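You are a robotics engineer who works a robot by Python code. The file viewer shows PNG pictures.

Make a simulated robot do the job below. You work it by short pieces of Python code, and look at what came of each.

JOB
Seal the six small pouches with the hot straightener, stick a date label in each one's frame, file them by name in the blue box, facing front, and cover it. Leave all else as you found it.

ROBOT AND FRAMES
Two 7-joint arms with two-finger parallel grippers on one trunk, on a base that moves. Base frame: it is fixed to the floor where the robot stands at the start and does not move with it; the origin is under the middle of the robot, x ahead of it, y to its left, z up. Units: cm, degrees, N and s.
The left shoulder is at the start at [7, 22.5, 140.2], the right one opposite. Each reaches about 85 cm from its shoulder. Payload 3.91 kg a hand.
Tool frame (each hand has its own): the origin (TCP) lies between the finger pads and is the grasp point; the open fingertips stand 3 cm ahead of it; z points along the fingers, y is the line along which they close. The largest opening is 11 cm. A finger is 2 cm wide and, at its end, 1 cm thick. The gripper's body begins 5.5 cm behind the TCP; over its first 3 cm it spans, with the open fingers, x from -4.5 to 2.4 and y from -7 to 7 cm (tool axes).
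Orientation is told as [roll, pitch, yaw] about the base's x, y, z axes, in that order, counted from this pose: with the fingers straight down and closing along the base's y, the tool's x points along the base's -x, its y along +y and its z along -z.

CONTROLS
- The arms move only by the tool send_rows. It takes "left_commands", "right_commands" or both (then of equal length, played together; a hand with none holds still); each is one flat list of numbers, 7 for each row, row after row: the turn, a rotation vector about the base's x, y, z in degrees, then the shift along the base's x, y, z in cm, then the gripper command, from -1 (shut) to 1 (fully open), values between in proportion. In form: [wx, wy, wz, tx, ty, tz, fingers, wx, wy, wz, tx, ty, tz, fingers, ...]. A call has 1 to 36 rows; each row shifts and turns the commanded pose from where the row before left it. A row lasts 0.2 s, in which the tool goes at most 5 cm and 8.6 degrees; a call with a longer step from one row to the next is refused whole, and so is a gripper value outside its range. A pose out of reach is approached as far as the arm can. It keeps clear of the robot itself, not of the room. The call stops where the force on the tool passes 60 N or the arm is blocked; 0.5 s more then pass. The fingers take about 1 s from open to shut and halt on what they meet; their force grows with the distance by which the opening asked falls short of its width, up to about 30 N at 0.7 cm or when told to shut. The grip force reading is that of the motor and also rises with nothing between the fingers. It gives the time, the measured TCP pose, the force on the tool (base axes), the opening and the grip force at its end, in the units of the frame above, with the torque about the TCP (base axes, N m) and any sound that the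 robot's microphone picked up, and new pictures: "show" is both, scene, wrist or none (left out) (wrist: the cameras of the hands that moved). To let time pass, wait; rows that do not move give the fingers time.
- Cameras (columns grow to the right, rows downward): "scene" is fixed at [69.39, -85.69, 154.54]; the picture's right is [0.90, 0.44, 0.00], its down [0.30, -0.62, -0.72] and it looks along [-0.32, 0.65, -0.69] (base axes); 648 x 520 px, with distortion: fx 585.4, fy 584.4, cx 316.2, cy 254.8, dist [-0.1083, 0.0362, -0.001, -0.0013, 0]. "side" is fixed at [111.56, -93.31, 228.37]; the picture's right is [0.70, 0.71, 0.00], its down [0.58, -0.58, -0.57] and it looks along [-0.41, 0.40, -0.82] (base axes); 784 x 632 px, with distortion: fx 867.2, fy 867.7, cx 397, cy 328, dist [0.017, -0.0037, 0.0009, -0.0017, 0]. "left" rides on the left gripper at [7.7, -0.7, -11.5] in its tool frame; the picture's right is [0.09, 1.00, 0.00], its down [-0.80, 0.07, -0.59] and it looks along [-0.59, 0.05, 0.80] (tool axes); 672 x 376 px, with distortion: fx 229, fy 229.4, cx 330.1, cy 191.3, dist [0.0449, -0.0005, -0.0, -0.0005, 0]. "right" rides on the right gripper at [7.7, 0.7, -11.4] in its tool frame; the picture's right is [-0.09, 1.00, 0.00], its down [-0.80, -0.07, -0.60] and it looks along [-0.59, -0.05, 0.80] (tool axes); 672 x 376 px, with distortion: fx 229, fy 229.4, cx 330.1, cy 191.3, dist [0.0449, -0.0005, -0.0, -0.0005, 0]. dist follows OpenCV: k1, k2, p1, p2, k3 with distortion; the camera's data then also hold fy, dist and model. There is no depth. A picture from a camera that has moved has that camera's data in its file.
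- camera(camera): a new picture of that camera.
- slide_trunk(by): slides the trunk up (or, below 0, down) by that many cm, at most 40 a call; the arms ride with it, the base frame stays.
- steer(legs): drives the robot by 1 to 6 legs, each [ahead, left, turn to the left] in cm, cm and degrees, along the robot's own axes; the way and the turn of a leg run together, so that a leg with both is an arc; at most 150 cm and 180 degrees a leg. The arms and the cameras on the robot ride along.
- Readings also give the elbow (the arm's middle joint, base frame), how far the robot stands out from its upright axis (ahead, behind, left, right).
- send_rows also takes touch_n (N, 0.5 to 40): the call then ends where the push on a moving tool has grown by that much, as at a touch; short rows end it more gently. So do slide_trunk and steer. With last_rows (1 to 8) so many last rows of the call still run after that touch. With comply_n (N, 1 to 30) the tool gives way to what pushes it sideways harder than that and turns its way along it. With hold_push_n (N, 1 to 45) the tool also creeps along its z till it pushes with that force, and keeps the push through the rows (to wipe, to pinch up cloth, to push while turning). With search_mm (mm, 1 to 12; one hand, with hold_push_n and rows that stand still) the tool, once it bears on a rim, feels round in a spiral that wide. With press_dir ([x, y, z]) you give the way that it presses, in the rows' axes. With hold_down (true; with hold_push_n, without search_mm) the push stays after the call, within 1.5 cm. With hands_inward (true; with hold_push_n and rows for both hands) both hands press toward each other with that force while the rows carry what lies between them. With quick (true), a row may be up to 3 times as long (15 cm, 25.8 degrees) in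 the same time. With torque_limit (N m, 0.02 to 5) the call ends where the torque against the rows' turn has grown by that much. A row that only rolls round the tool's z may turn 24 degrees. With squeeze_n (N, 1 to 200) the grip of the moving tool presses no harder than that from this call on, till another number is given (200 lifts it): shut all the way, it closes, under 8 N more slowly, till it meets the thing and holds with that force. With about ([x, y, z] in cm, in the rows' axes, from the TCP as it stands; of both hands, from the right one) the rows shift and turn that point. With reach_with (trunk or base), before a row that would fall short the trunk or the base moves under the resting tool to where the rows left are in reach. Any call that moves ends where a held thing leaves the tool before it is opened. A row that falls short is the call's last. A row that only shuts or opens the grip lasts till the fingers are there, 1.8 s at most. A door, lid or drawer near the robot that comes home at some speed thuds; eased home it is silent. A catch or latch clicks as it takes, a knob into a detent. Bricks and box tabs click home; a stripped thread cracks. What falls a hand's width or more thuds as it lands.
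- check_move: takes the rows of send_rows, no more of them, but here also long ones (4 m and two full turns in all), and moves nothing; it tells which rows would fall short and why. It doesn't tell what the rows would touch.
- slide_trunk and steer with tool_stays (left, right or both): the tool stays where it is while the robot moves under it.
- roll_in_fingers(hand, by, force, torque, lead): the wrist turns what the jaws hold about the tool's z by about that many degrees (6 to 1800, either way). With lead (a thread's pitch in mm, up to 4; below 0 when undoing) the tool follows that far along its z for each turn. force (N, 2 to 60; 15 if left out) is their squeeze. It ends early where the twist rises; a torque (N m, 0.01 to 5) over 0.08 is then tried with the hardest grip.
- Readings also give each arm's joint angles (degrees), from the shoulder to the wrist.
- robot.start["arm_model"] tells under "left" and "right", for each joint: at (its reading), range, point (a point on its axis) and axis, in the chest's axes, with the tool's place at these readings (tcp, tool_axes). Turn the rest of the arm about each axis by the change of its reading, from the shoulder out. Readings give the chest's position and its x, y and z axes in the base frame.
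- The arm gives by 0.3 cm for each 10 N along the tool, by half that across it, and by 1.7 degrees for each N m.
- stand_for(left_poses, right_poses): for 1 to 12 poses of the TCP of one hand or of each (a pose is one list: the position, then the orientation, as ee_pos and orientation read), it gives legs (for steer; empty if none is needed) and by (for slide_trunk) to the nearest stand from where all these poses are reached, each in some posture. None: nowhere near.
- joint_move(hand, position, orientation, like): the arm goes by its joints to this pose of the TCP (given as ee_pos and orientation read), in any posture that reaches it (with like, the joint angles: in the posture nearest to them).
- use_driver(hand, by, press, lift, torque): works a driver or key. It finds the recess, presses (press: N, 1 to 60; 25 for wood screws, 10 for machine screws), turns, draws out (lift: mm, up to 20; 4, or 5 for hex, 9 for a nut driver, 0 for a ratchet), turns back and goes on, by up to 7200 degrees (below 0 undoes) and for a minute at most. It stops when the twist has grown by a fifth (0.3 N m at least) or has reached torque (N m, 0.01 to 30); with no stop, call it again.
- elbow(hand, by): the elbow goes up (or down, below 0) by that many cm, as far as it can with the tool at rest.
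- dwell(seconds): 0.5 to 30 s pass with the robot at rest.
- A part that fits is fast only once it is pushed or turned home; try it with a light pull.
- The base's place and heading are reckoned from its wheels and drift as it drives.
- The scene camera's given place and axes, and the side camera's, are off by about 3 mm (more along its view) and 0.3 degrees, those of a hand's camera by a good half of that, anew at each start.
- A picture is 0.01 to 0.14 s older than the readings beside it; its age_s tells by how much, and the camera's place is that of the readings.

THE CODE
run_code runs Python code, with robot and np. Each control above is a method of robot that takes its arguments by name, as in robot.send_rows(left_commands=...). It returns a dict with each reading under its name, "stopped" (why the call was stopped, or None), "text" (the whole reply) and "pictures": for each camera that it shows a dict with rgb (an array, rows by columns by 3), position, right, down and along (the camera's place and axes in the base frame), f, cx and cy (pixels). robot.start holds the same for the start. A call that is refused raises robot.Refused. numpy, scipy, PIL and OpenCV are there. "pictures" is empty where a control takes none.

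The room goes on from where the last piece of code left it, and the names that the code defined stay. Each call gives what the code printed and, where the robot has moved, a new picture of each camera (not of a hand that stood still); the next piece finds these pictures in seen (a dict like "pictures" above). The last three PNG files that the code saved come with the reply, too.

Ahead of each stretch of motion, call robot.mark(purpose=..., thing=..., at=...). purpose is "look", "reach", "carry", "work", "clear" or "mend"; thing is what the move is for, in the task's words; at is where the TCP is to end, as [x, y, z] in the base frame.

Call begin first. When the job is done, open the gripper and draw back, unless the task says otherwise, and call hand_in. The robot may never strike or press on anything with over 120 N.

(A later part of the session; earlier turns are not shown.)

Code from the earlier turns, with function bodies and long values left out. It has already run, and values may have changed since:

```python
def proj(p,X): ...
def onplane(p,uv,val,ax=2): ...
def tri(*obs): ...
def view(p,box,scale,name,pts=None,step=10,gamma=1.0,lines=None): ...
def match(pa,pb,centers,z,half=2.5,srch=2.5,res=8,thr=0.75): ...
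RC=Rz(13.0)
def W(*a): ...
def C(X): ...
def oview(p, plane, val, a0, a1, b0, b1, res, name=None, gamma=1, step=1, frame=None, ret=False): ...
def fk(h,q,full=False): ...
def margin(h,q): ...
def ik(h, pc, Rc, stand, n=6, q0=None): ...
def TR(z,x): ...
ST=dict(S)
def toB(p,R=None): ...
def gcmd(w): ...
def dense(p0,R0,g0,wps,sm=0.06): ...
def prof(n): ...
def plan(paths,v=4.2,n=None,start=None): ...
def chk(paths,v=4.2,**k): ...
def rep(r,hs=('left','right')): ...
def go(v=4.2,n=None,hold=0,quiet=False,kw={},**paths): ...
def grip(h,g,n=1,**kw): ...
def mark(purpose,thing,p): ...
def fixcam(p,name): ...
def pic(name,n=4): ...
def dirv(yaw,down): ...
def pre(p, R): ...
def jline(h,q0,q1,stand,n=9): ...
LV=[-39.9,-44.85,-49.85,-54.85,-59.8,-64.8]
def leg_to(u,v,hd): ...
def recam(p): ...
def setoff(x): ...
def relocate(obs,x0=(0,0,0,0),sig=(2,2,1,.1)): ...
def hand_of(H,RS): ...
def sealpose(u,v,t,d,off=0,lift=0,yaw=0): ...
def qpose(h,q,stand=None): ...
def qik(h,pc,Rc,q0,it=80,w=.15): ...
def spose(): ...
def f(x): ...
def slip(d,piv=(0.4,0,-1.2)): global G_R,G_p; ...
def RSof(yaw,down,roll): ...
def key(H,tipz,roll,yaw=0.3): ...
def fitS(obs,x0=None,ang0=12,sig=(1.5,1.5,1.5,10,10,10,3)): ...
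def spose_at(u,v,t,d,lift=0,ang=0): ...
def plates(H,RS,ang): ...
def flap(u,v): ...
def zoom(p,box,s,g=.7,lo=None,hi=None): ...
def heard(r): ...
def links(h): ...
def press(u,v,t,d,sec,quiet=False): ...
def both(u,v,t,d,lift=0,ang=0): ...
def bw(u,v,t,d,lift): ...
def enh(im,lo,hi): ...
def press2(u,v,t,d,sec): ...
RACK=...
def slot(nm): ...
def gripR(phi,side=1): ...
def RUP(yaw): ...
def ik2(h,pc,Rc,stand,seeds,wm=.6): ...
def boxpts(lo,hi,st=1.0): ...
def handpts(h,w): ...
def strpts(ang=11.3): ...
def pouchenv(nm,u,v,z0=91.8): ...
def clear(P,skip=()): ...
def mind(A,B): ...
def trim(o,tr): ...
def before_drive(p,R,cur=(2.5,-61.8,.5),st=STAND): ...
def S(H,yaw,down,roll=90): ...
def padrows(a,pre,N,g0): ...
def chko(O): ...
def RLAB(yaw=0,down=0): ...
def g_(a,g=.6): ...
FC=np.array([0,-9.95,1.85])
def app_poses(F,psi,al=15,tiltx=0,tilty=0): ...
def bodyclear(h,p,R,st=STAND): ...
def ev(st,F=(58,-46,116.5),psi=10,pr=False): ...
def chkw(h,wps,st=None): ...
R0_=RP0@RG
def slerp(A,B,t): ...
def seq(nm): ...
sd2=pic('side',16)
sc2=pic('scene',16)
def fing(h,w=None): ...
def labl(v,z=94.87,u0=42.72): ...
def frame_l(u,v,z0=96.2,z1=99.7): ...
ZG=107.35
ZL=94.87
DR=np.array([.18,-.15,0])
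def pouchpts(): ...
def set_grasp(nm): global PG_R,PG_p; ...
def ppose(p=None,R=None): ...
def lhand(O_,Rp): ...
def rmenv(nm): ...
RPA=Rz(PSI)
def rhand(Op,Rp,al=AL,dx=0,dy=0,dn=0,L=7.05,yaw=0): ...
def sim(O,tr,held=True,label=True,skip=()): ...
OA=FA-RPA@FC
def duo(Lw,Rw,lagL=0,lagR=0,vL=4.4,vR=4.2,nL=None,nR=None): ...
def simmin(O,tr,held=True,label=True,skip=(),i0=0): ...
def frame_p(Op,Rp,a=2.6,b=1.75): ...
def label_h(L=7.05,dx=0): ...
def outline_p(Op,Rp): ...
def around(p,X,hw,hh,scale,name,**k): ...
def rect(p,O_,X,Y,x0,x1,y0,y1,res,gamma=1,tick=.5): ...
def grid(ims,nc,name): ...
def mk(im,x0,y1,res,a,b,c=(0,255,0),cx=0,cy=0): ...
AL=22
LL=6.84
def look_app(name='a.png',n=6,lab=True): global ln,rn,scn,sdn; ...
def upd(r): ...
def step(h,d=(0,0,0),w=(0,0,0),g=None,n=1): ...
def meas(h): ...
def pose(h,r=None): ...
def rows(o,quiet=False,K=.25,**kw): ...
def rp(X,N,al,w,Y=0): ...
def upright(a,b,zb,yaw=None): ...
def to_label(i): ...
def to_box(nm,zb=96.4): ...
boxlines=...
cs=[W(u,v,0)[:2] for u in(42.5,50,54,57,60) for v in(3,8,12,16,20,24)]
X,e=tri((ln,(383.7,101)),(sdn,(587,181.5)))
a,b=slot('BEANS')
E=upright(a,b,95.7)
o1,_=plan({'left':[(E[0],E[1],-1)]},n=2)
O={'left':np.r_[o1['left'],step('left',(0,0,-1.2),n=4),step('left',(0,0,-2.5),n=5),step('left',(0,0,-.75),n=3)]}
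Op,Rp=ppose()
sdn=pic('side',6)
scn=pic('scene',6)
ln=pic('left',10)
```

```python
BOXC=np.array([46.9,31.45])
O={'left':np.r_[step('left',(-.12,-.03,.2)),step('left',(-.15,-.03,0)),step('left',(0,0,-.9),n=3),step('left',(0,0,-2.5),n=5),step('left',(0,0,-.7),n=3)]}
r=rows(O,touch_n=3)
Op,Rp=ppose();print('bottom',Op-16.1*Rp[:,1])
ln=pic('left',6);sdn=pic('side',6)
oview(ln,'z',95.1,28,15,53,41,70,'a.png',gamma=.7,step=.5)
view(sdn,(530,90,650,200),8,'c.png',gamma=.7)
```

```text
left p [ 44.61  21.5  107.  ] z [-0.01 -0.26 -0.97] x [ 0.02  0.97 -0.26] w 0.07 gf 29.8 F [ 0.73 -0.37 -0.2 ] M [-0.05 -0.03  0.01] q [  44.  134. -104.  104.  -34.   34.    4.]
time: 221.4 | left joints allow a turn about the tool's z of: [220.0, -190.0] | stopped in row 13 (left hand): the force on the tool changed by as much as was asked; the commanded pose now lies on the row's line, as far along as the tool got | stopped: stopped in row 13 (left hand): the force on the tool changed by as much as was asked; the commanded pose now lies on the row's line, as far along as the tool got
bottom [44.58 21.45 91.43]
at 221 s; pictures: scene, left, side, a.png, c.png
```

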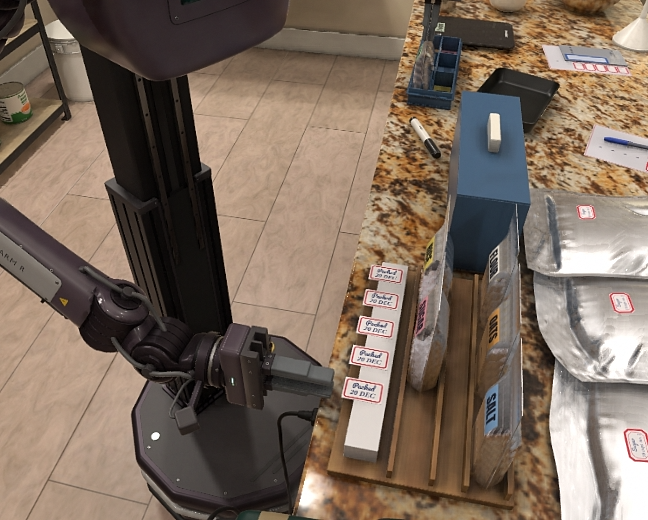

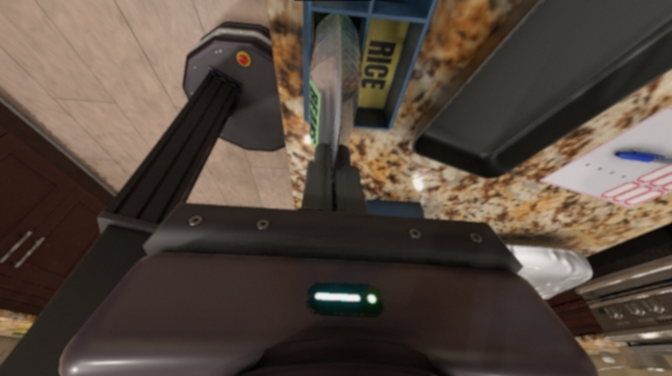

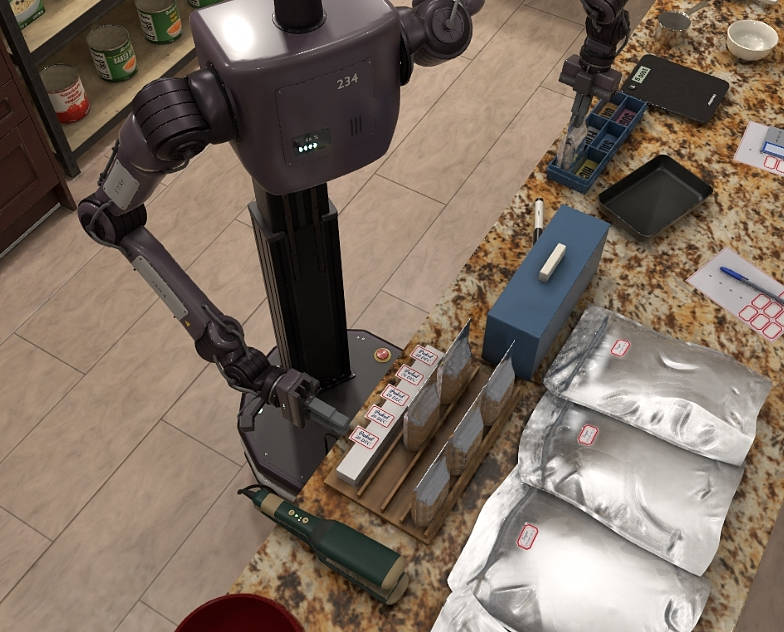

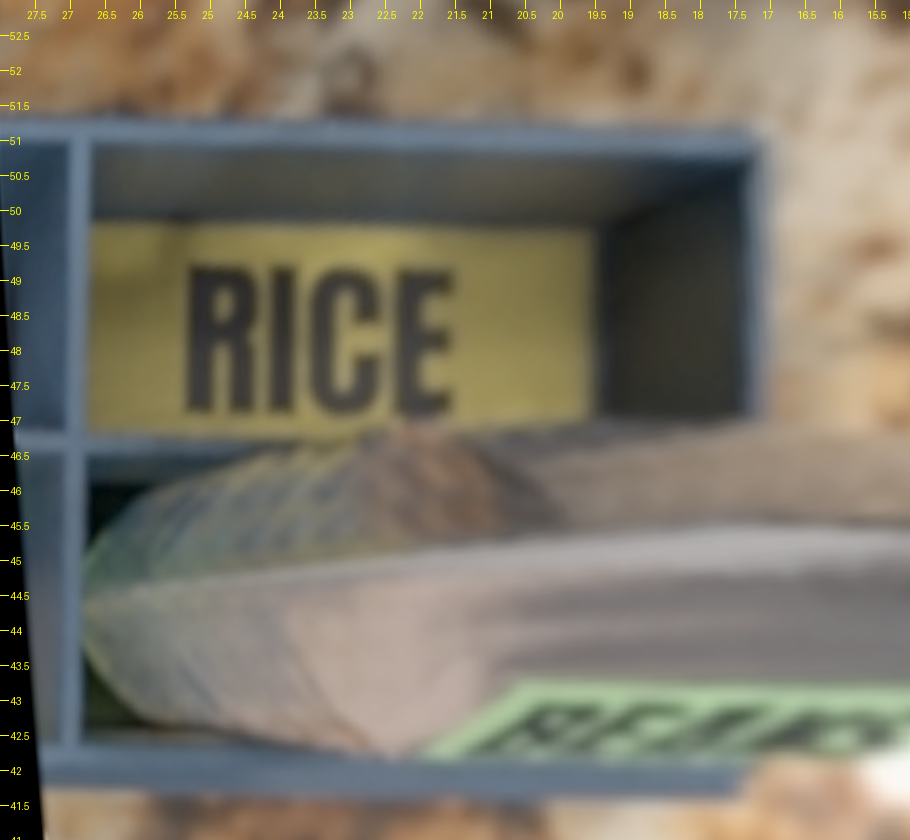

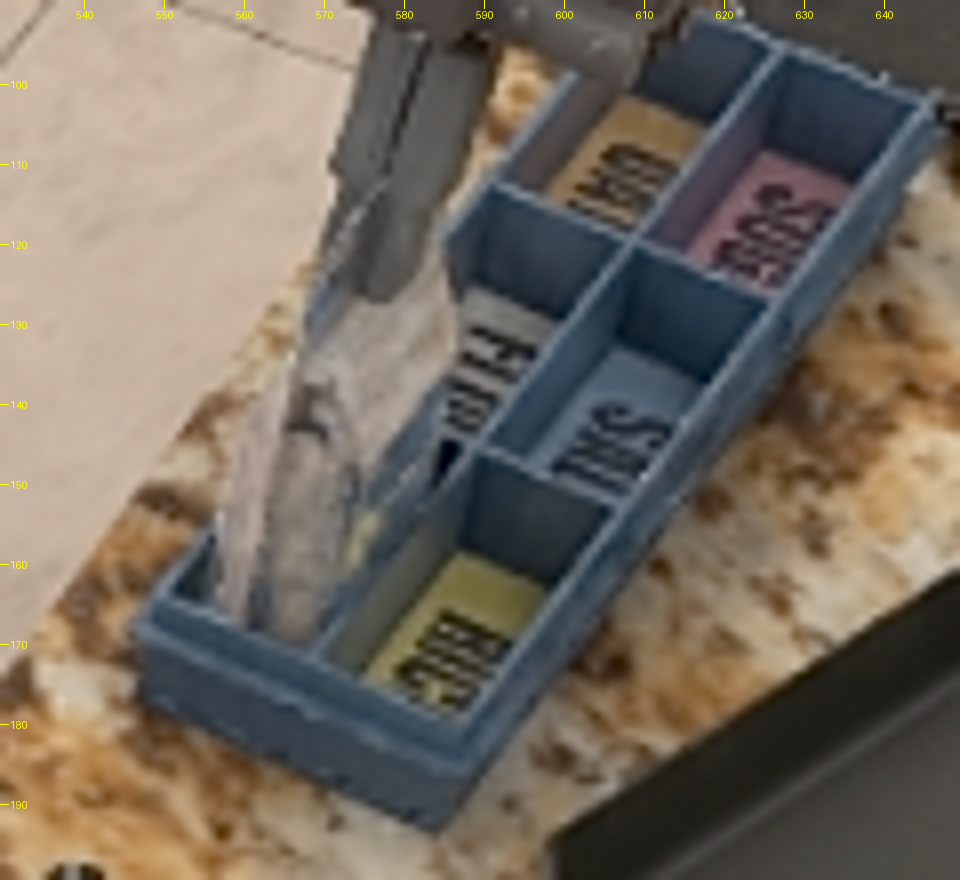

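```python
ZF=91.4
def back_to(nm):
    p,R=pose('left');u,v=RACK[nm];g=gcmd(2.6)
    return [(p-4.6*R[:,2],R,g),(np.array([(p[0]+58)/2,p[1]-6,115.5]),R0_,g),(np.array([60.5,2,116.5]),R0_,g),(np.array([62,-16,116.5]),R0_,g),(np.array([(u+60)/2,(v-20)/2-1,115.5]),R0_,g),(np.array([u+.05,v+3.2,113.6]),R0_,g),(np.array([u+.05,v+1.2,111.8]),R0_,g)]
def checked(O):
    txt=robot.check_move(**{h+'_commands':[float(x) for x in a[:36].ravel()] for h,a in O.items()})['text'];print(len(next(iter(O.values()))),txt);return txt.startswith('every')
Lw=back_to('SUGAR');O,tr=plan({'left':Lw},4.8);O['left'][:,6]=gcmd(2.6)
pouchenv('BEANS',*slot('BEANS'),ZF)
simmin(O,tr,held=False,label=False)
if checked(O):
    mark('clear','BEANS pouch, filed',Lw[0][0])
    r=grip('left',gcmd(2.0),2,quiet=True)
    mark('reach','SUGAR pouch and a date label',(*RACK['SUGAR'],ZG))
    r=rows(O)
    ln=pic('left',6);rn=pic('right',6);scn=pic('scene',6);sdn=pic('side',6)
    view(ln,(200,0,460,215),3.6,'a.png',lines=[labl(v) for v in LV[1:5]]+[flap(*RACK[x]) for x in('SUGAR','OATS')])
    view(scn,(280,340,410,440),7,'b.png',lines=fing('right')+[labl(v) for v in LV[3:5]])
    view(sdn,(530,90,650,200),7,'c.png',gamma=.7)
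```

```text
left [1.0, 1.1, 1.1, 3.0, 5.1, 8.1, 12.2, 10.9, 9.1, 8.3, 7.7, 6.0, 5.8, 5.7, 7.6, 6.9, 5.1, 4.3, 3.7, 3.1, 2.1, 1.4] (1.0, 'BEANS_w')
right [1.7, 1.7, 1.7, 1.7, 1.7, 1.7, 1.7, 1.7, 1.7, 1.7, 1.7, 1.7, 1.7, 1.7, 1.7, 1.7, 1.7, 1.7, 1.7, 1.7, 1.7, 1.7] (1.7, 'board')
LR [76.1, 76.8, 77.7, 76.7, 74.2, 71.6, 69.2, 66.7, 63.5, 59.7, 55.6, 51.5, 47.4, 43.2, 38.8, 34.5, 30.3, 26.3, 22.4, 19.3, 17.3, 16.1]
21 every row is in reach
left p [ 52.11 -51.05 111.84] z [-0.   -0.26 -0.97] x [ 0.    0.97 -0.26] w 2.57 gf 0.0 F [ 0.27 -0.16  0.9 ] M [ 0.03 -0.01  0.03] q [ 94.  23. -99.  99. -68.  -2. 105.]
time: 228.9 | left joints allow a turn about the tool's z of: [300.0, -70.0] | stopped: None
at 229 s; pictures: scene, left, side, a.png, b.png, c.png
```

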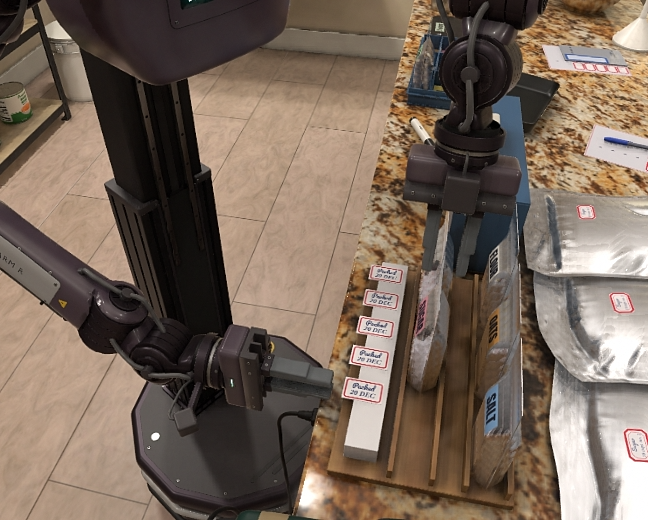

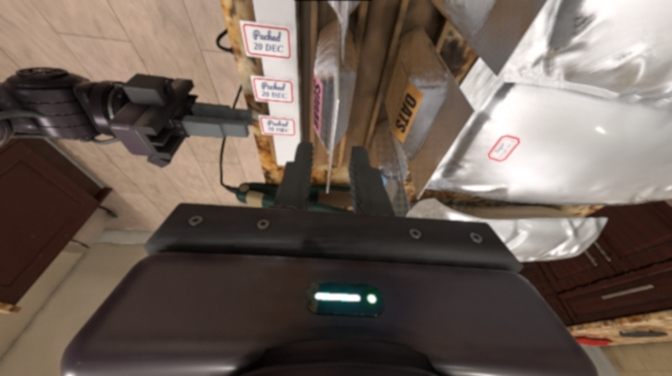

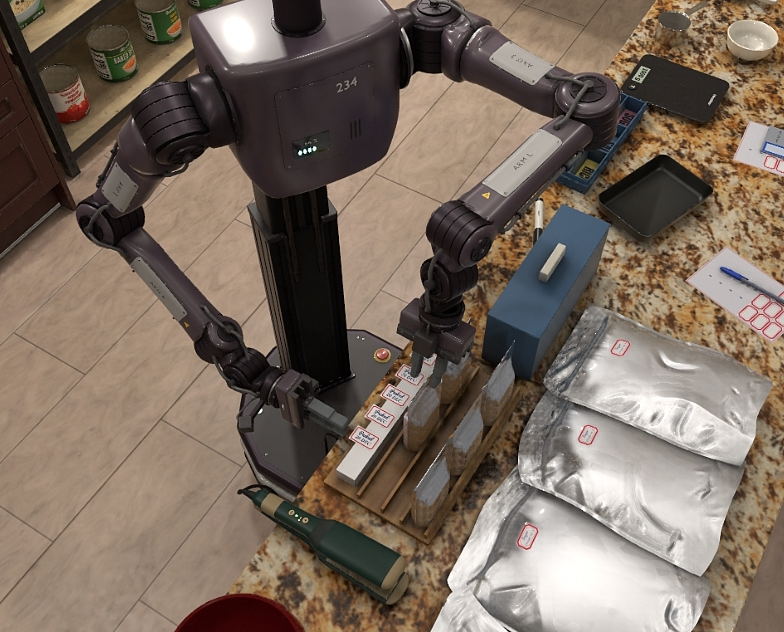

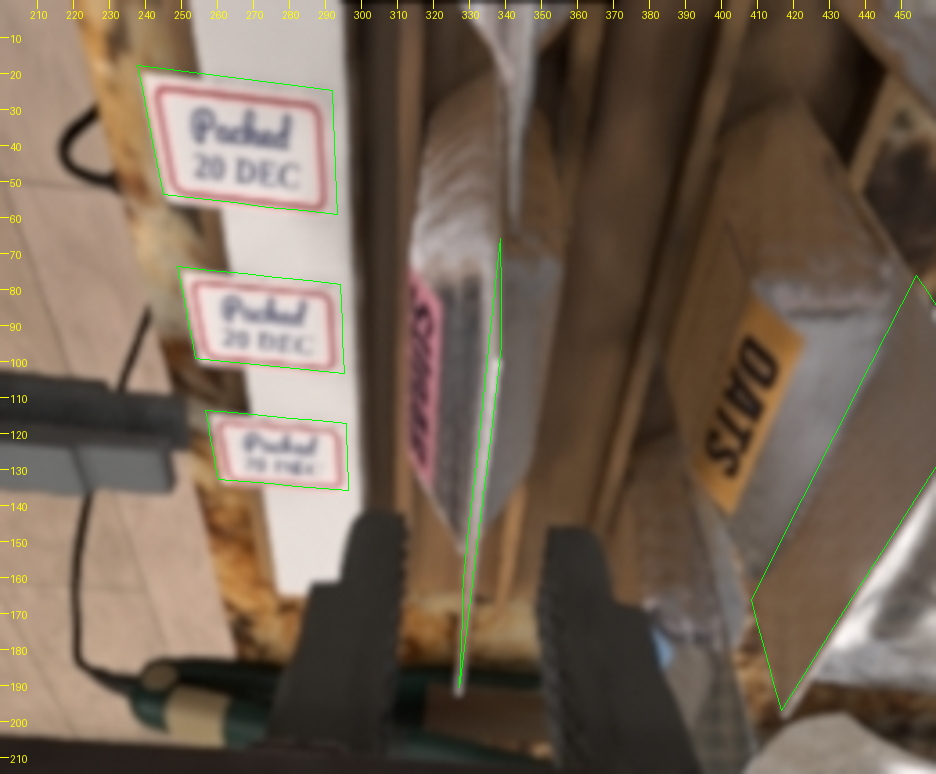

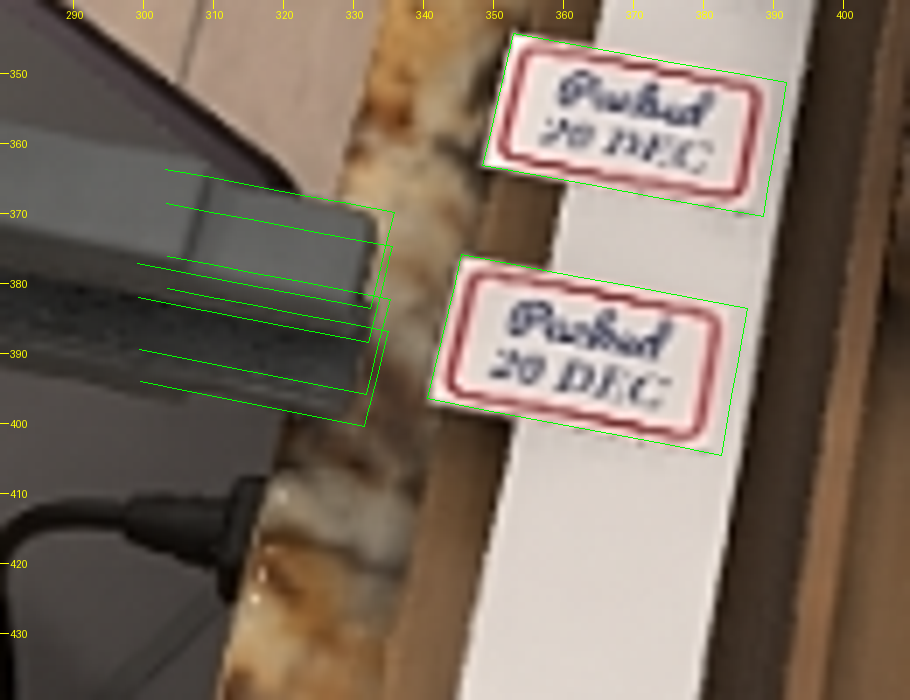

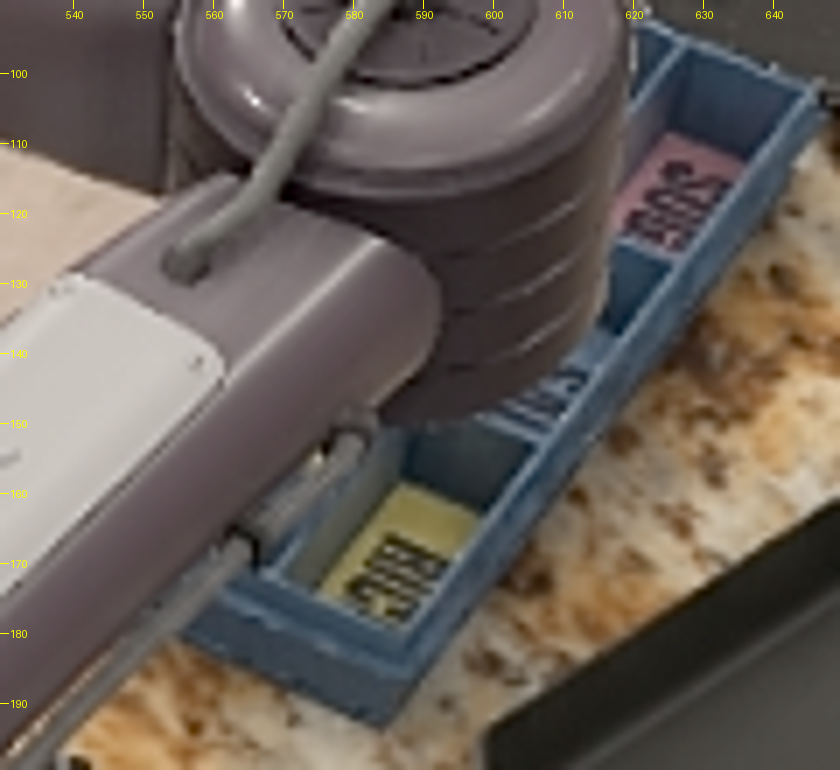

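```python
def pick(nm,i,du=0,dv=0):
    u,v=RACK[nm]
    r=go(left=[((u+du,v+dv,ZG),R0_,gcmd(1.8))],right=[(np.array([40.55,LV[i],ZL+.05])+DR,RLAB(),gcmd(1.2))],n=4,quiet=True)
    r=rows({h:np.array([[0,0,0,0,0,0,-1.]]) for h in('left','right')})
    RACK[nm]=(u+du,v+dv);set_grasp(nm);rmenv(nm);print(PG_p)
def lift_plan(dn=.9,dy=.1,dx=0,nR=25,mid=118.8):
    pl=pose('left')[0];pr=pose('right')[0];LA=lhand(OA,RPA)
    Lw=[(pl+[0,0,3.5],R0_,-1),(pl+[0,.5,8],slerp(R0_,LA[1],.15),-1),(np.array([(pl[0]+LA[0][0])/2,(pl[1]+LA[0][1])/2,mid]),slerp(R0_,LA[1],.6),-1),(LA[0],LA[1],-1)]
    RA=rhand(OA,RPA,AL,dx=dx,dy=dy,dn=dn,L=LL)
    Rw=[(pr+[-.4,0,1.5],RLAB(),-1),(pr+[-3.8,0,5],RLAB(),-1),(np.array([35.5,min(pr[1],-50)*.6-22,111]),RLAB(3,5),-1),(np.array([41,-54.5,121.5]),RLAB(9,17),-1),(RA[0]+[-3,-.7,1.6],RA[1],-1),(RA[0],RA[1],-1)]
    O,tr=duo(Lw,Rw,nR=nR);simmin(O,tr);return O
pick('SUGAR',4,du=-.03)
ln=pic('left',6);scn=pic('scene',6)
view(ln,(200,0,460,215),3.6,'a.png',lines=[labl(v) for v in LV[2:5]]+[flap(*RACK[x]) for x in('SUGAR',)])
view(scn,(290,340,420,440),7,'b.png',lines=[labl(v) for v in LV[3:5]])
O=lift_plan();checked(O)
```

```text
left p [ 52.1  -52.31 107.33] z [-0.   -0.26 -0.97] x [ 0.    0.97 -0.26] w 0.07 gf 29.7 F [0.05 1.12 2.  ] M [-0.01 -0.05  0.06] q [  89.   20. -102.   93.  -63.   -5.  102.]
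right p [ 40.74 -59.95  94.92] z [ 1.  0. -0.] x [ 0. -1.  0.] w 0.02 gf 28.3 F [-0.16 -0.68  1.6 ] M [ 0.03 -0.06 -0.01] q [-25.  25. -20.  93.   0.  30. -78.]
time: 231.7 | left joints allow a turn about the tool's z of: [300.0, -80.0] | right joints allow a turn about the tool's z of: [210.0, -120.0] | stopped: None
[-0.02 -0.57  0.  ]
P [-0.2, 0.1, 1.9, 2.2, 2.6, 3.3, 4.0, 4.6, 5.2, 5.7, 6.0, 6.3, 6.6, 6.9, 6.8, 6.6, 6.4, 6.3, 6.2, 6.1, 6.1, 6.1, 6.1, 6.1, 6.1, 6.1] (-0.2, 'rails')
left [4.9, 5.5, 6.1, 6.7, 7.2, 7.7, 8.0, 8.2, 8.4, 8.6, 8.7, 8.8, 8.4, 7.6, 6.8, 6.0, 5.2, 4.5, 3.8, 3.1, 2.6, 2.3, 2.3, 2.3, 2.3, 2.3] (2.3, 'RICE_f')
right [0.0, 0.6, 1.2, 2.8, 4.1, 5.7, 7.5, 8.9, 9.8, 11.1, 12.5, 14.1, 14.1, 14.1, 14.1, 14.1, 14.2, 13.9, 13.4, 13.0, 12.8, 12.8, 12.8, 11.8, 11.0, 10.6] (0.0, 'ledge')
LR [4.0, 4.1, 4.3, 4.0, 4.6, 4.7, 4.3, 3.9, 3.6, 3.6, 3.9, 4.2, 4.3, 4.4, 4.5, 4.5, 4.5, 4.2, 3.6, 3.0, 2.5, 2.5, 2.4, 1.8, 1.2, 0.8]
25 right hand would fall short: row 14, 15, 16, 17 (row 14: joint 4 at its end (1 is at the shoulder); short by 0.6 cm and 1.0 degrees; the last pose is in reach with the trunk moved by -20.0 cm; with reach_with the robot looks for a place from which the rows are in reach)
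at 232 s; pictures: scene, right, left, side, a.png, b.png
```

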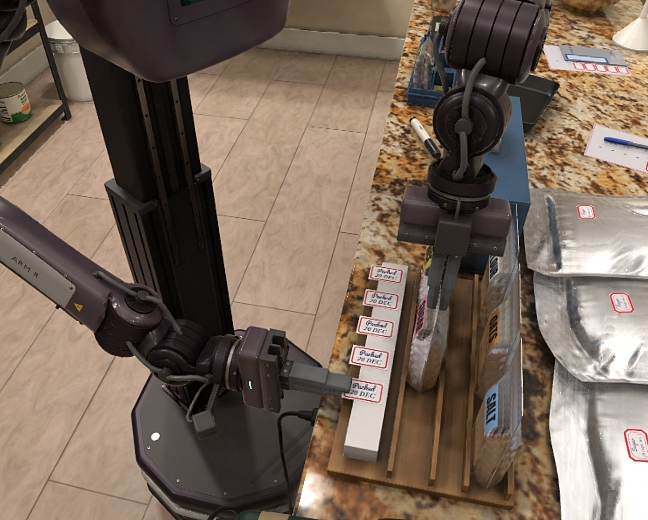

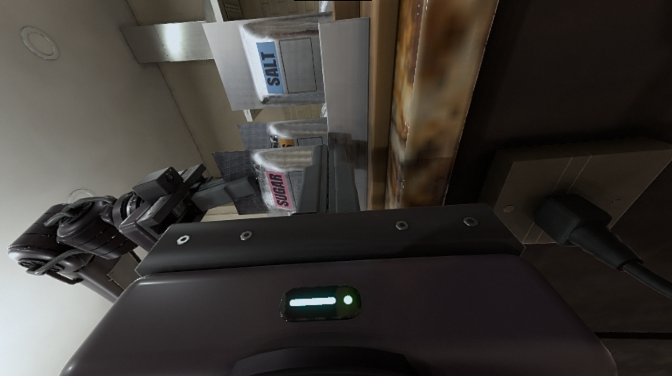

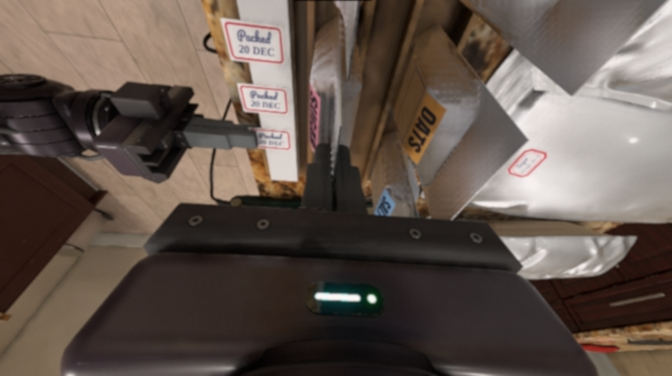

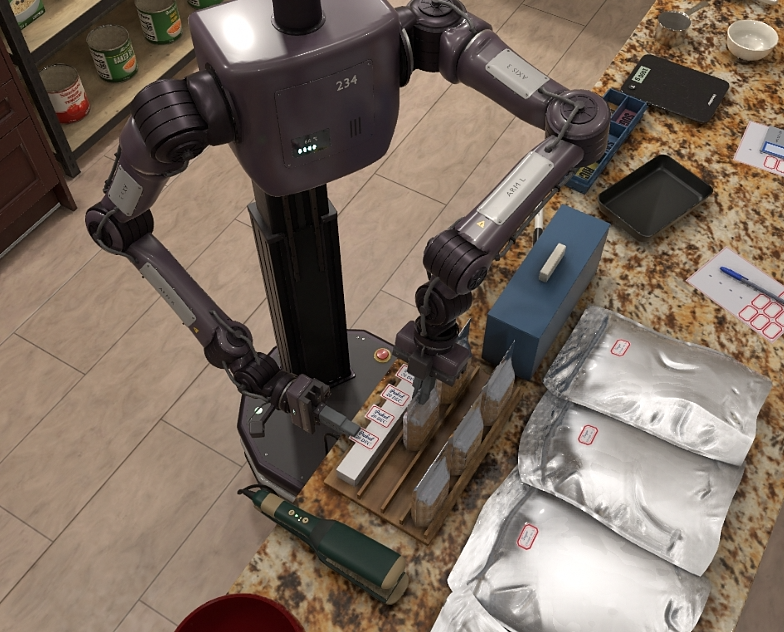

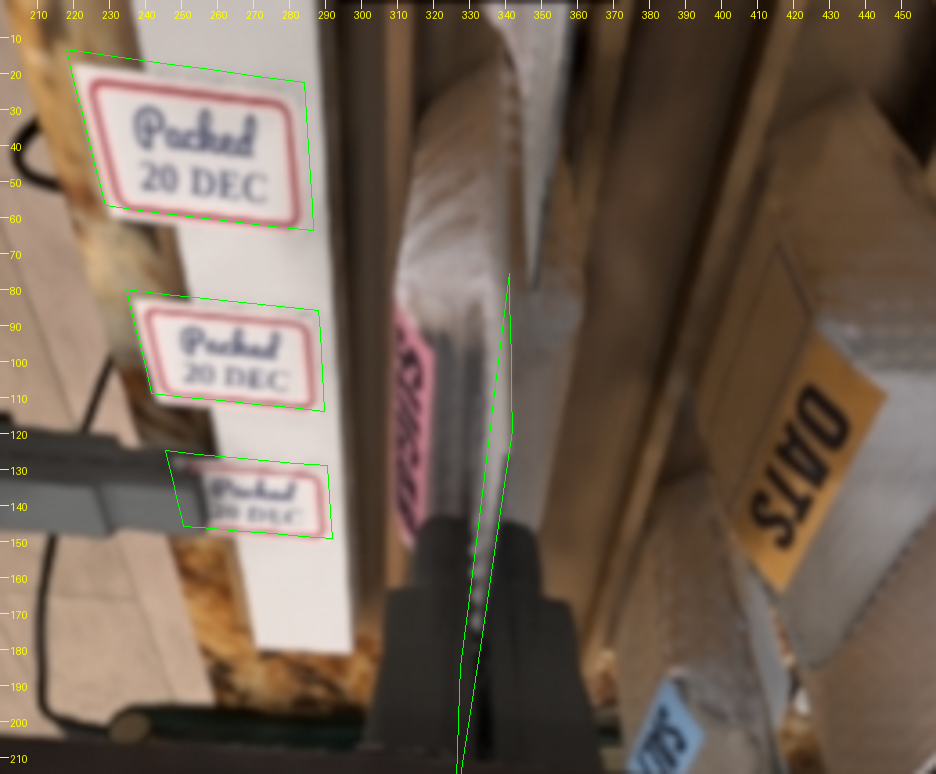

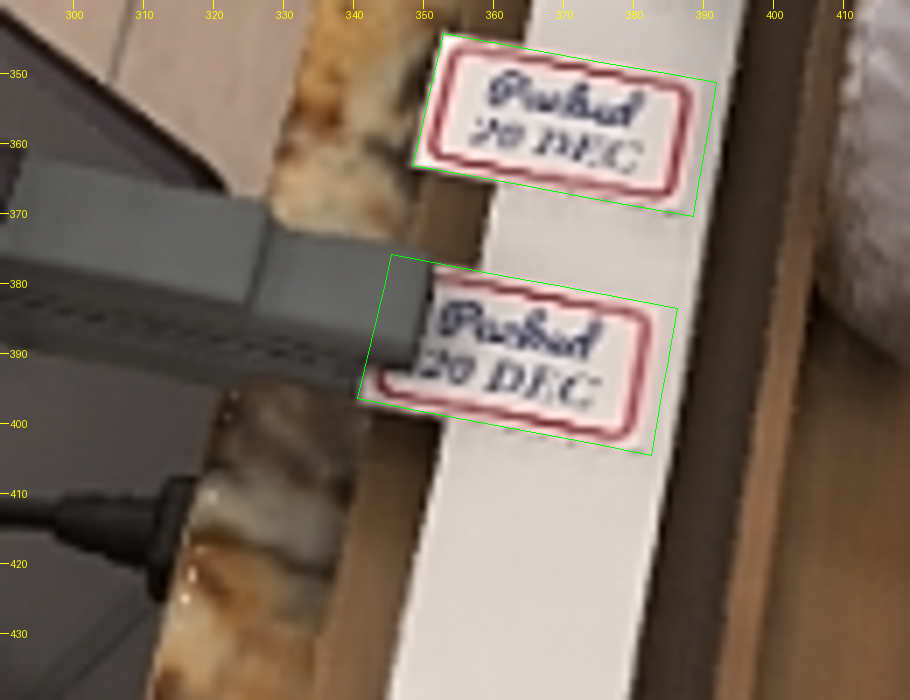

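```python
print(ST['chest position'])
def lift_plan(dn=.9,dy=.1,dx=0,nR=25,mid=118.8,w3=(37.5,-60,110),w4=(43,-57,120.5)):
    pl=pose('left')[0];pr=pose('right')[0];LA=lhand(OA,RPA)
    Lw=[(pl+[0,0,3.5],R0_,-1),(pl+[0,.5,8],slerp(R0_,LA[1],.15),-1),(np.array([(pl[0]+LA[0][0])/2,(pl[1]+LA[0][1])/2,mid]),slerp(R0_,LA[1],.6),-1),(LA[0],LA[1],-1)]
    RA=rhand(OA,RPA,AL,dx=dx,dy=dy,dn=dn,L=LL)
    Rw=[(pr+[-.4,0,1.5],RLAB(),-1),(pr+[-3,0,5],RLAB(),-1),(np.array(w3),RLAB(4,3),-1),(np.array(w4),RLAB(10,12),-1),(RA[0]+[-3,-1.2,1.4],RA[1],-1),(RA[0],RA[1],-1)]
    O,tr=duo(Lw,Rw,nR=nR);simmin(O,tr);return O
def look_hover(name='a.png',n=8):
    global rn,scn,sdn
    scn=pic('scene',n);sdn=pic('side',n)
    Op,Rp=ppose();F_=Op+Rp@FC;p,R=pose('right');Lc=p+R@[0,0,LL-2.425]
    ims=[mk(rect(c,F_,Rp[:,0],Rp[:,1],-4,4,-3.5,3.5,64),-4,3.5,64,2.6,1.7) for c in(scn,sdn)]+[mk(rect(c,Lc,R[:,2],-R[:,0],-4,4,-3.5,3.5,64),-4,3.5,64,2.125,1.26) for c in(scn,sdn)]
    grid(ims,2,name);print('label far edge in frame coords',Rp.T@(p+LL*R[:,2]-F_),'F',F_)
O=lift_plan()
if checked(O):
    mark('carry','SUGAR pouch, face up, and its date label',lhand(OA,RPA)[0])
    r=rows(O);look_hover()
```

```text
[17.17, -24.03, 140.11]
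P [-0.2, 0.1, 1.9, 2.2, 2.6, 3.3, 4.0, 4.6, 5.2, 5.7, 6.0, 6.3, 6.6, 6.9, 6.8, 6.6, 6.4, 6.3, 6.2, 6.1, 6.1, 6.1, 6.1, 6.1, 6.1, 6.1] (-0.2, 'rails')
left [4.9, 5.5, 6.1, 6.7, 7.2, 7.7, 8.0, 8.2, 8.4, 8.6, 8.7, 8.8, 8.4, 7.6, 6.8, 6.0, 5.2, 4.5, 3.8, 3.1, 2.6, 2.3, 2.3, 2.3, 2.3, 2.3] (2.3, 'RICE_f')
right [0.0, 0.6, 1.1, 2.6, 4.1, 5.8, 7.0, 7.1, 7.8, 8.8, 10.0, 11.5, 13.1, 14.4, 14.4, 14.4, 14.4, 14.2, 13.8, 13.4, 13.2, 13.0, 12.5, 11.6, 11.0, 10.6] (0.0, 'ledge')
LR [4.0, 4.1, 4.3, 3.8, 4.1, 3.8, 3.2, 2.7, 2.5, 2.4, 2.5, 2.5, 2.5, 2.5, 2.5, 2.6, 2.6, 2.6, 2.5, 2.3, 2.3, 2.3, 2.2, 1.7, 1.1, 0.8]
25 every row is in reach
left p [ 54.54 -40.83 115.9 ] z [ 0.45 -0.89 -0.  ] x [-0.89 -0.45  0.  ] w 0.07 gf 29.6 F [ 0.41  0.01 -2.3 ] M [0.14 0.04 0.  ] q [ 34.  65. -91. 127.  45.  -8. 132.]
right p [ 52.75 -50.72 121.19] z [ 0.91  0.19 -0.37] x [ 0.21 -0.98  0.  ] w 0.02 gf 28.1 F [-0.08 -0.8  -0.5 ] M [-0.01  0.01  0.04] q [ 14.  32. -30. 129. -32. -42. -39.]
time: 237.9 | left joints allow a turn about the tool's z of: [310.0, -40.0] | right joints allow a turn about the tool's z of: [130.0, -160.0] | stopped: None
label far edge in frame coords [2.53 0.08 0.9 ] F [ 56.5  -50.01 117.74]
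at 238 s; pictures: scene, right, left, side, a.png
```

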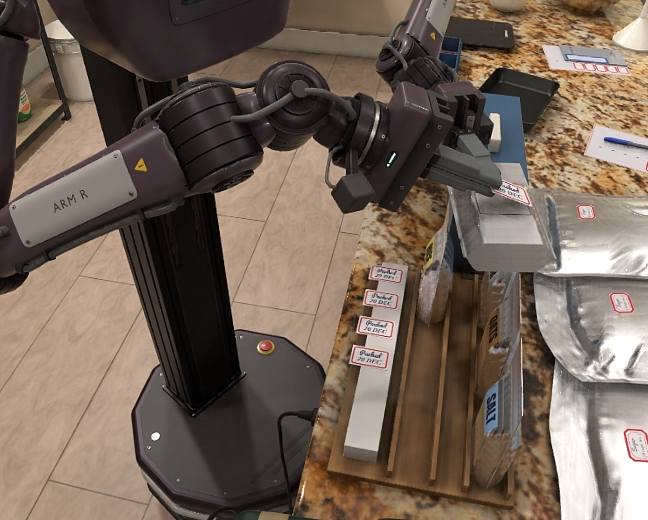

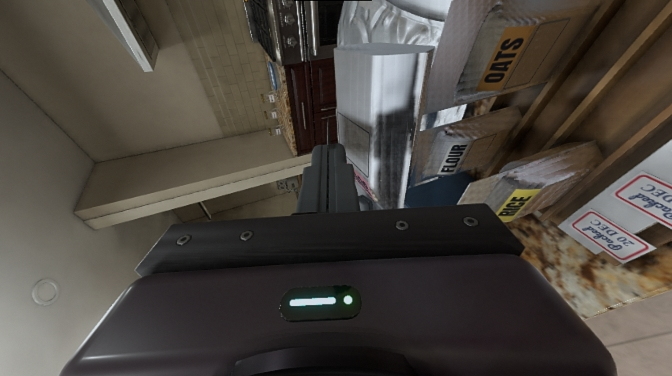

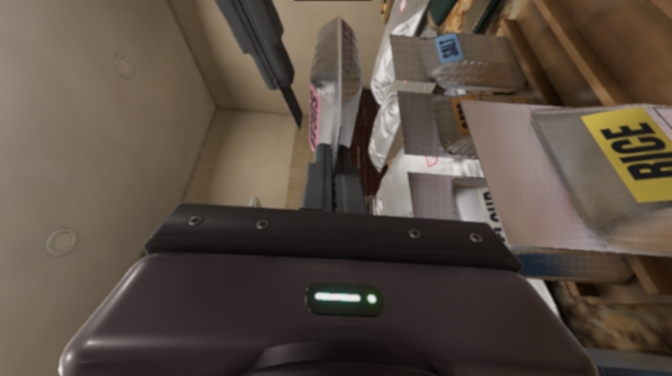

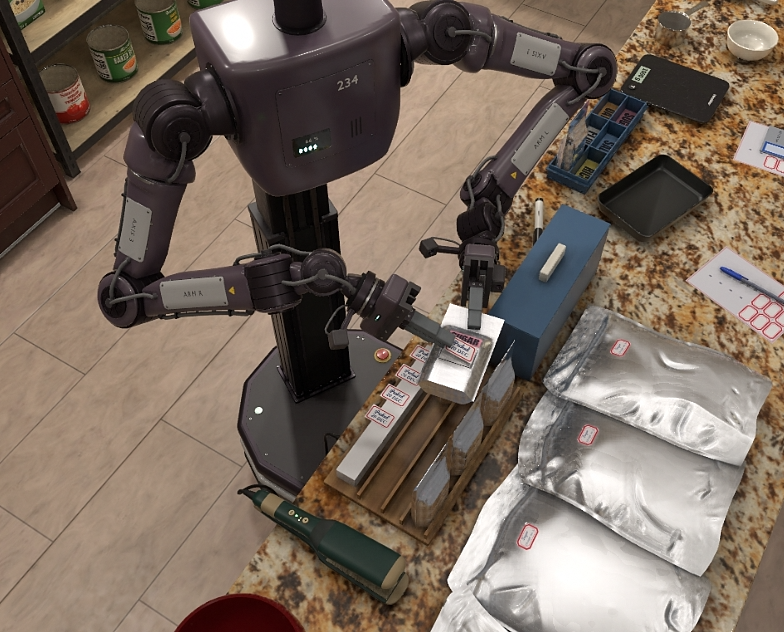

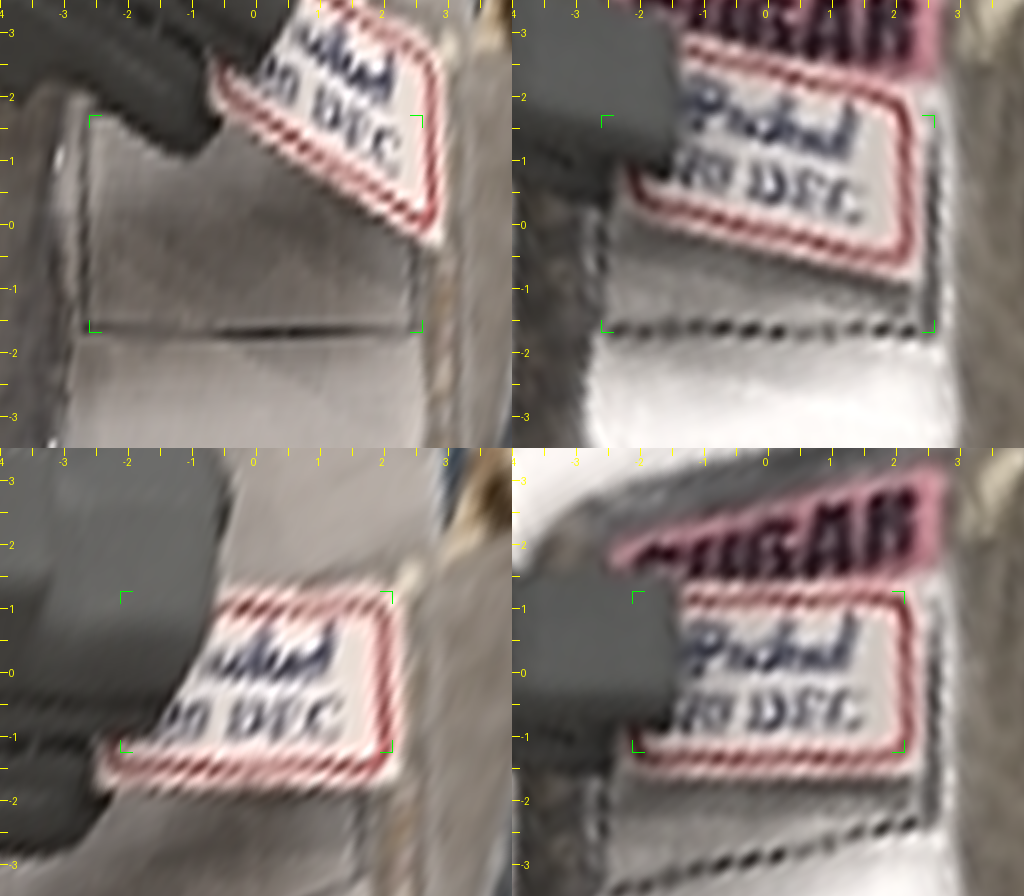

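```python
def label_offset(fs,fd,ls,ld):
    # apparent offsets (x,y) of the frame and of the label in the rectified scene / side views
    Op,Rp=ppose();F_=Op+Rp@FC;p,R=pose('right');Le=p+R@[0,0,LL]
    Xf,e1=tri(*[(c,proj(c,W(F_+Rp@[o[0],o[1],0]))[0]) for c,o in((scn,fs),(sdn,fd))])
    Xl,e2=tri(*[(c,proj(c,W(Le+R[:,2]*o[0]-R[:,0]*o[1]))[0]) for c,o in((scn,ls),(sdn,ld))])
    d=Rp.T@(C(Xl)-C(Xf));print('frame',Rp.T@(C(Xf)-F_),'label far edge rel. frame centre',d,e1,e2);return d
def lay(d,tx=2.6,gap=.12):
    Op,Rp=ppose();mv=np.array([tx,0,gap])-d;print('move',mv)
    r=rows({'right':np.r_[step('right',Rp@(mv*[.8,.8,.55])),step('right',Rp@(mv*[.2,.2,.45]))]},quiet=True)
    print(RC.T@ST['right_ft_force'])
    r=rows({'right':step('right',g=gcmd(.6),n=1)},quiet=True)
    r=rows({'right':np.r_[step('right',Rp@[-.6,0,0]),step('right',Rp@[-1.5,0,-.15],n=2)]},quiet=True)
    look_app()
d=label_offset((-.105,.03),(0,.05),(-.135,-.21),(.045,-.09))
mark('work','stick a date label in the frame of the SUGAR pouch',pose('right')[0]+[0,0,-.7])
lay(d)
```

```text
frame [-0.04  0.15 -0.12] label far edge rel. frame centre [ 2.57 -0.05  0.86] [0.26, 0.16] [0.28, 0.18]
move [ 0.03  0.05 -0.74]
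[ 0.41  0.01 -0.2 ]
label far edge in frame coords [ 0.45  0.2  -0.05] F [ 56.49 -50.03 117.8 ]
at 241 s; pictures: scene, right, side, a.png
```

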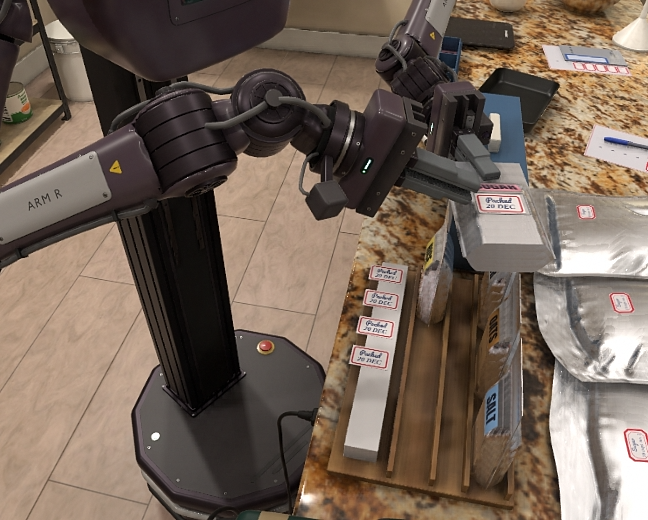

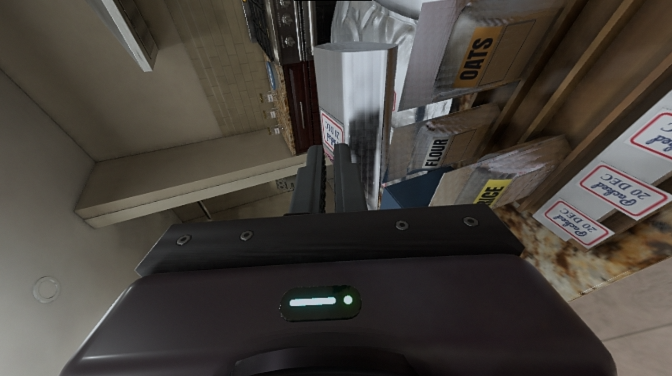

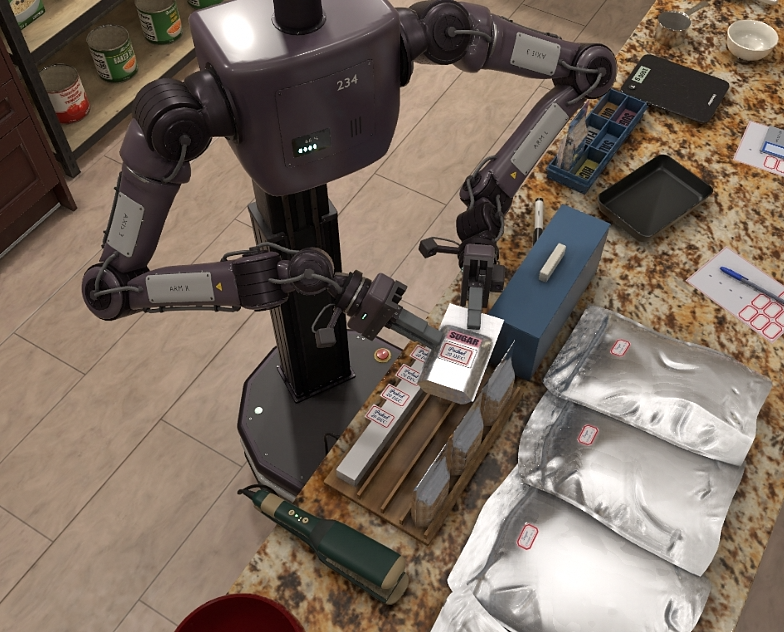

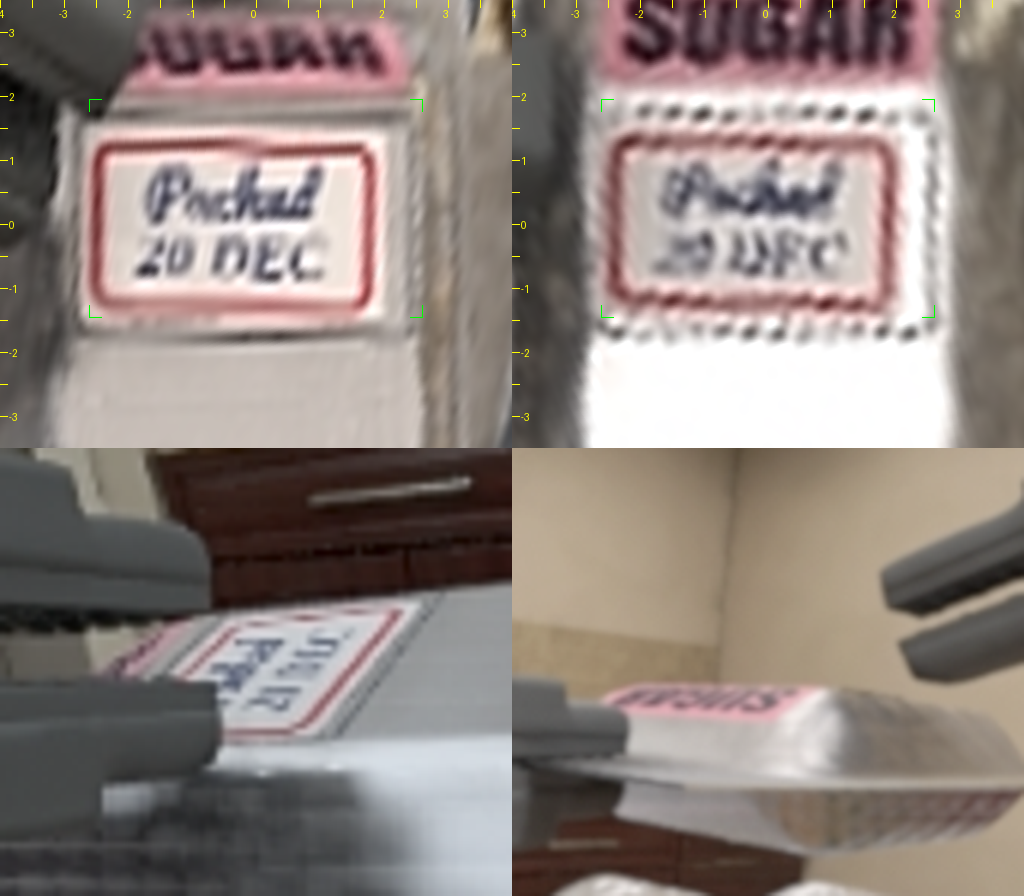

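```python
def press_label(nm):
    mark('work','press the date label onto the %s pouch'%nm,rp(-.8,.08,0,5.3)[0])
    O,tr=plan({'right':[rp(-7.9,3.5,16,2.6),rp(-8.6,1.4,6,5.3),rp(-8.3,.1,0,5.3)]},3.8)
    r=rows(O,quiet=True);assert not r['stopped'] and ST['right_grip_width']>5
    r=go(right=[rp(-.8,.08,0,5.3)],n=4,quiet=True);assert not r['stopped']
    r=rows({'right':step('right',g=-1)},squeeze_n=10,quiet=True)
    r=upd(robot.dwell(seconds=.6));print('squeeze',ST['right_grip_width'],ST['right_gripper_force'],RC.T@ST['left_ft_force'],RC.T@ST['left_moment'],heard(r))
    r=rows({'right':step('right',g=gcmd(5.3))},squeeze_n=200,quiet=True);assert ST['right_grip_width']>5
    mark('clear','%s pouch, label pressed'%nm,rp(-9.5,.1,0,5.3)[0])
    r=go(right=[rp(-9.5,.1,0,5.3)],n=4,quiet=True)
    look_app()
press_label('SUGAR')
def to_box(nm,zb=96.2,zc=112.8,du=0,dv=0):
    a,b=slot(nm)+[du,dv];A=pose('left');E=upright(a,b,zb)
    W_=[(np.array([61,-27,120.5]),slerp(A[1],R0_,.2),-1),(np.array([64,-12,124]),slerp(A[1],R0_,.5),-1),(np.array([62.5,4,124.5]),slerp(A[1],R0_,.82),-1)]
    return W_,E
W_,E=to_box('SUGAR');a,b=slot('SUGAR')
Lw=W_+[(np.array([57,22,121]),E[1],-1),(np.array([51.5,36.5,116.5]),E[1],-1),(E[0]+[.2,-.5,1.6],E[1],-1),(E[0],E[1],-1)]
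Rw=to_label(3);O,tr=duo(Lw,Rw,vL=4.7);simmin(O,tr,label=False);checked(O)
```

```text
squeeze 3.82 8.4 [0.11 2.23 0.8 ] [0.03 0.05 0.04] []
label far edge in frame coords [-2.66  0.07 -1.67] F [ 56.5  -50.02 117.75]
P [6.1, 6.3, 6.6, 6.9, 6.9, 6.5, 6.1, 7.3, 7.6, 5.0, 3.6, 2.8, 4.1, 4.1, 4.2, 5.0, 6.7, 10.8, 10.0, 9.1, 7.3, 6.1, 5.2, 3.9, 2.3, 1.0] (1.0, 'box')
left [2.4, 3.1, 5.1, 6.4, 7.1, 8.2, 10.0, 12.0, 14.0, 14.5, 14.6, 15.2, 16.2, 16.2, 16.5, 17.7, 19.2, 18.4, 16.5, 14.7, 13.0, 11.9, 12.1, 13.2, 14.0, 13.1] (2.4, 'RICE_f')
right [6.8, 7.3, 8.5, 10.7, 12.7, 11.5, 8.6, 6.1, 4.5, 2.8, 1.7, 1.7, 1.7, 1.7, 1.7, 1.7, 1.7, 1.7, 1.7, 1.7, 1.7, 1.7, 1.7, 1.7, 1.7, 1.7] (1.7, 'board')
LR [2.6, 4.0, 6.7, 10.9, 16.2, 20.7, 25.2, 30.0, 34.4, 37.7, 40.7, 43.1, 46.0, 49.0, 52.6, 57.0, 61.3, 65.3, 69.4, 73.5, 77.0, 80.5, 84.0, 86.8, 88.3, 88.6]
25 every row is in reach
at 251 s; pictures: scene, right, side, a.png
```

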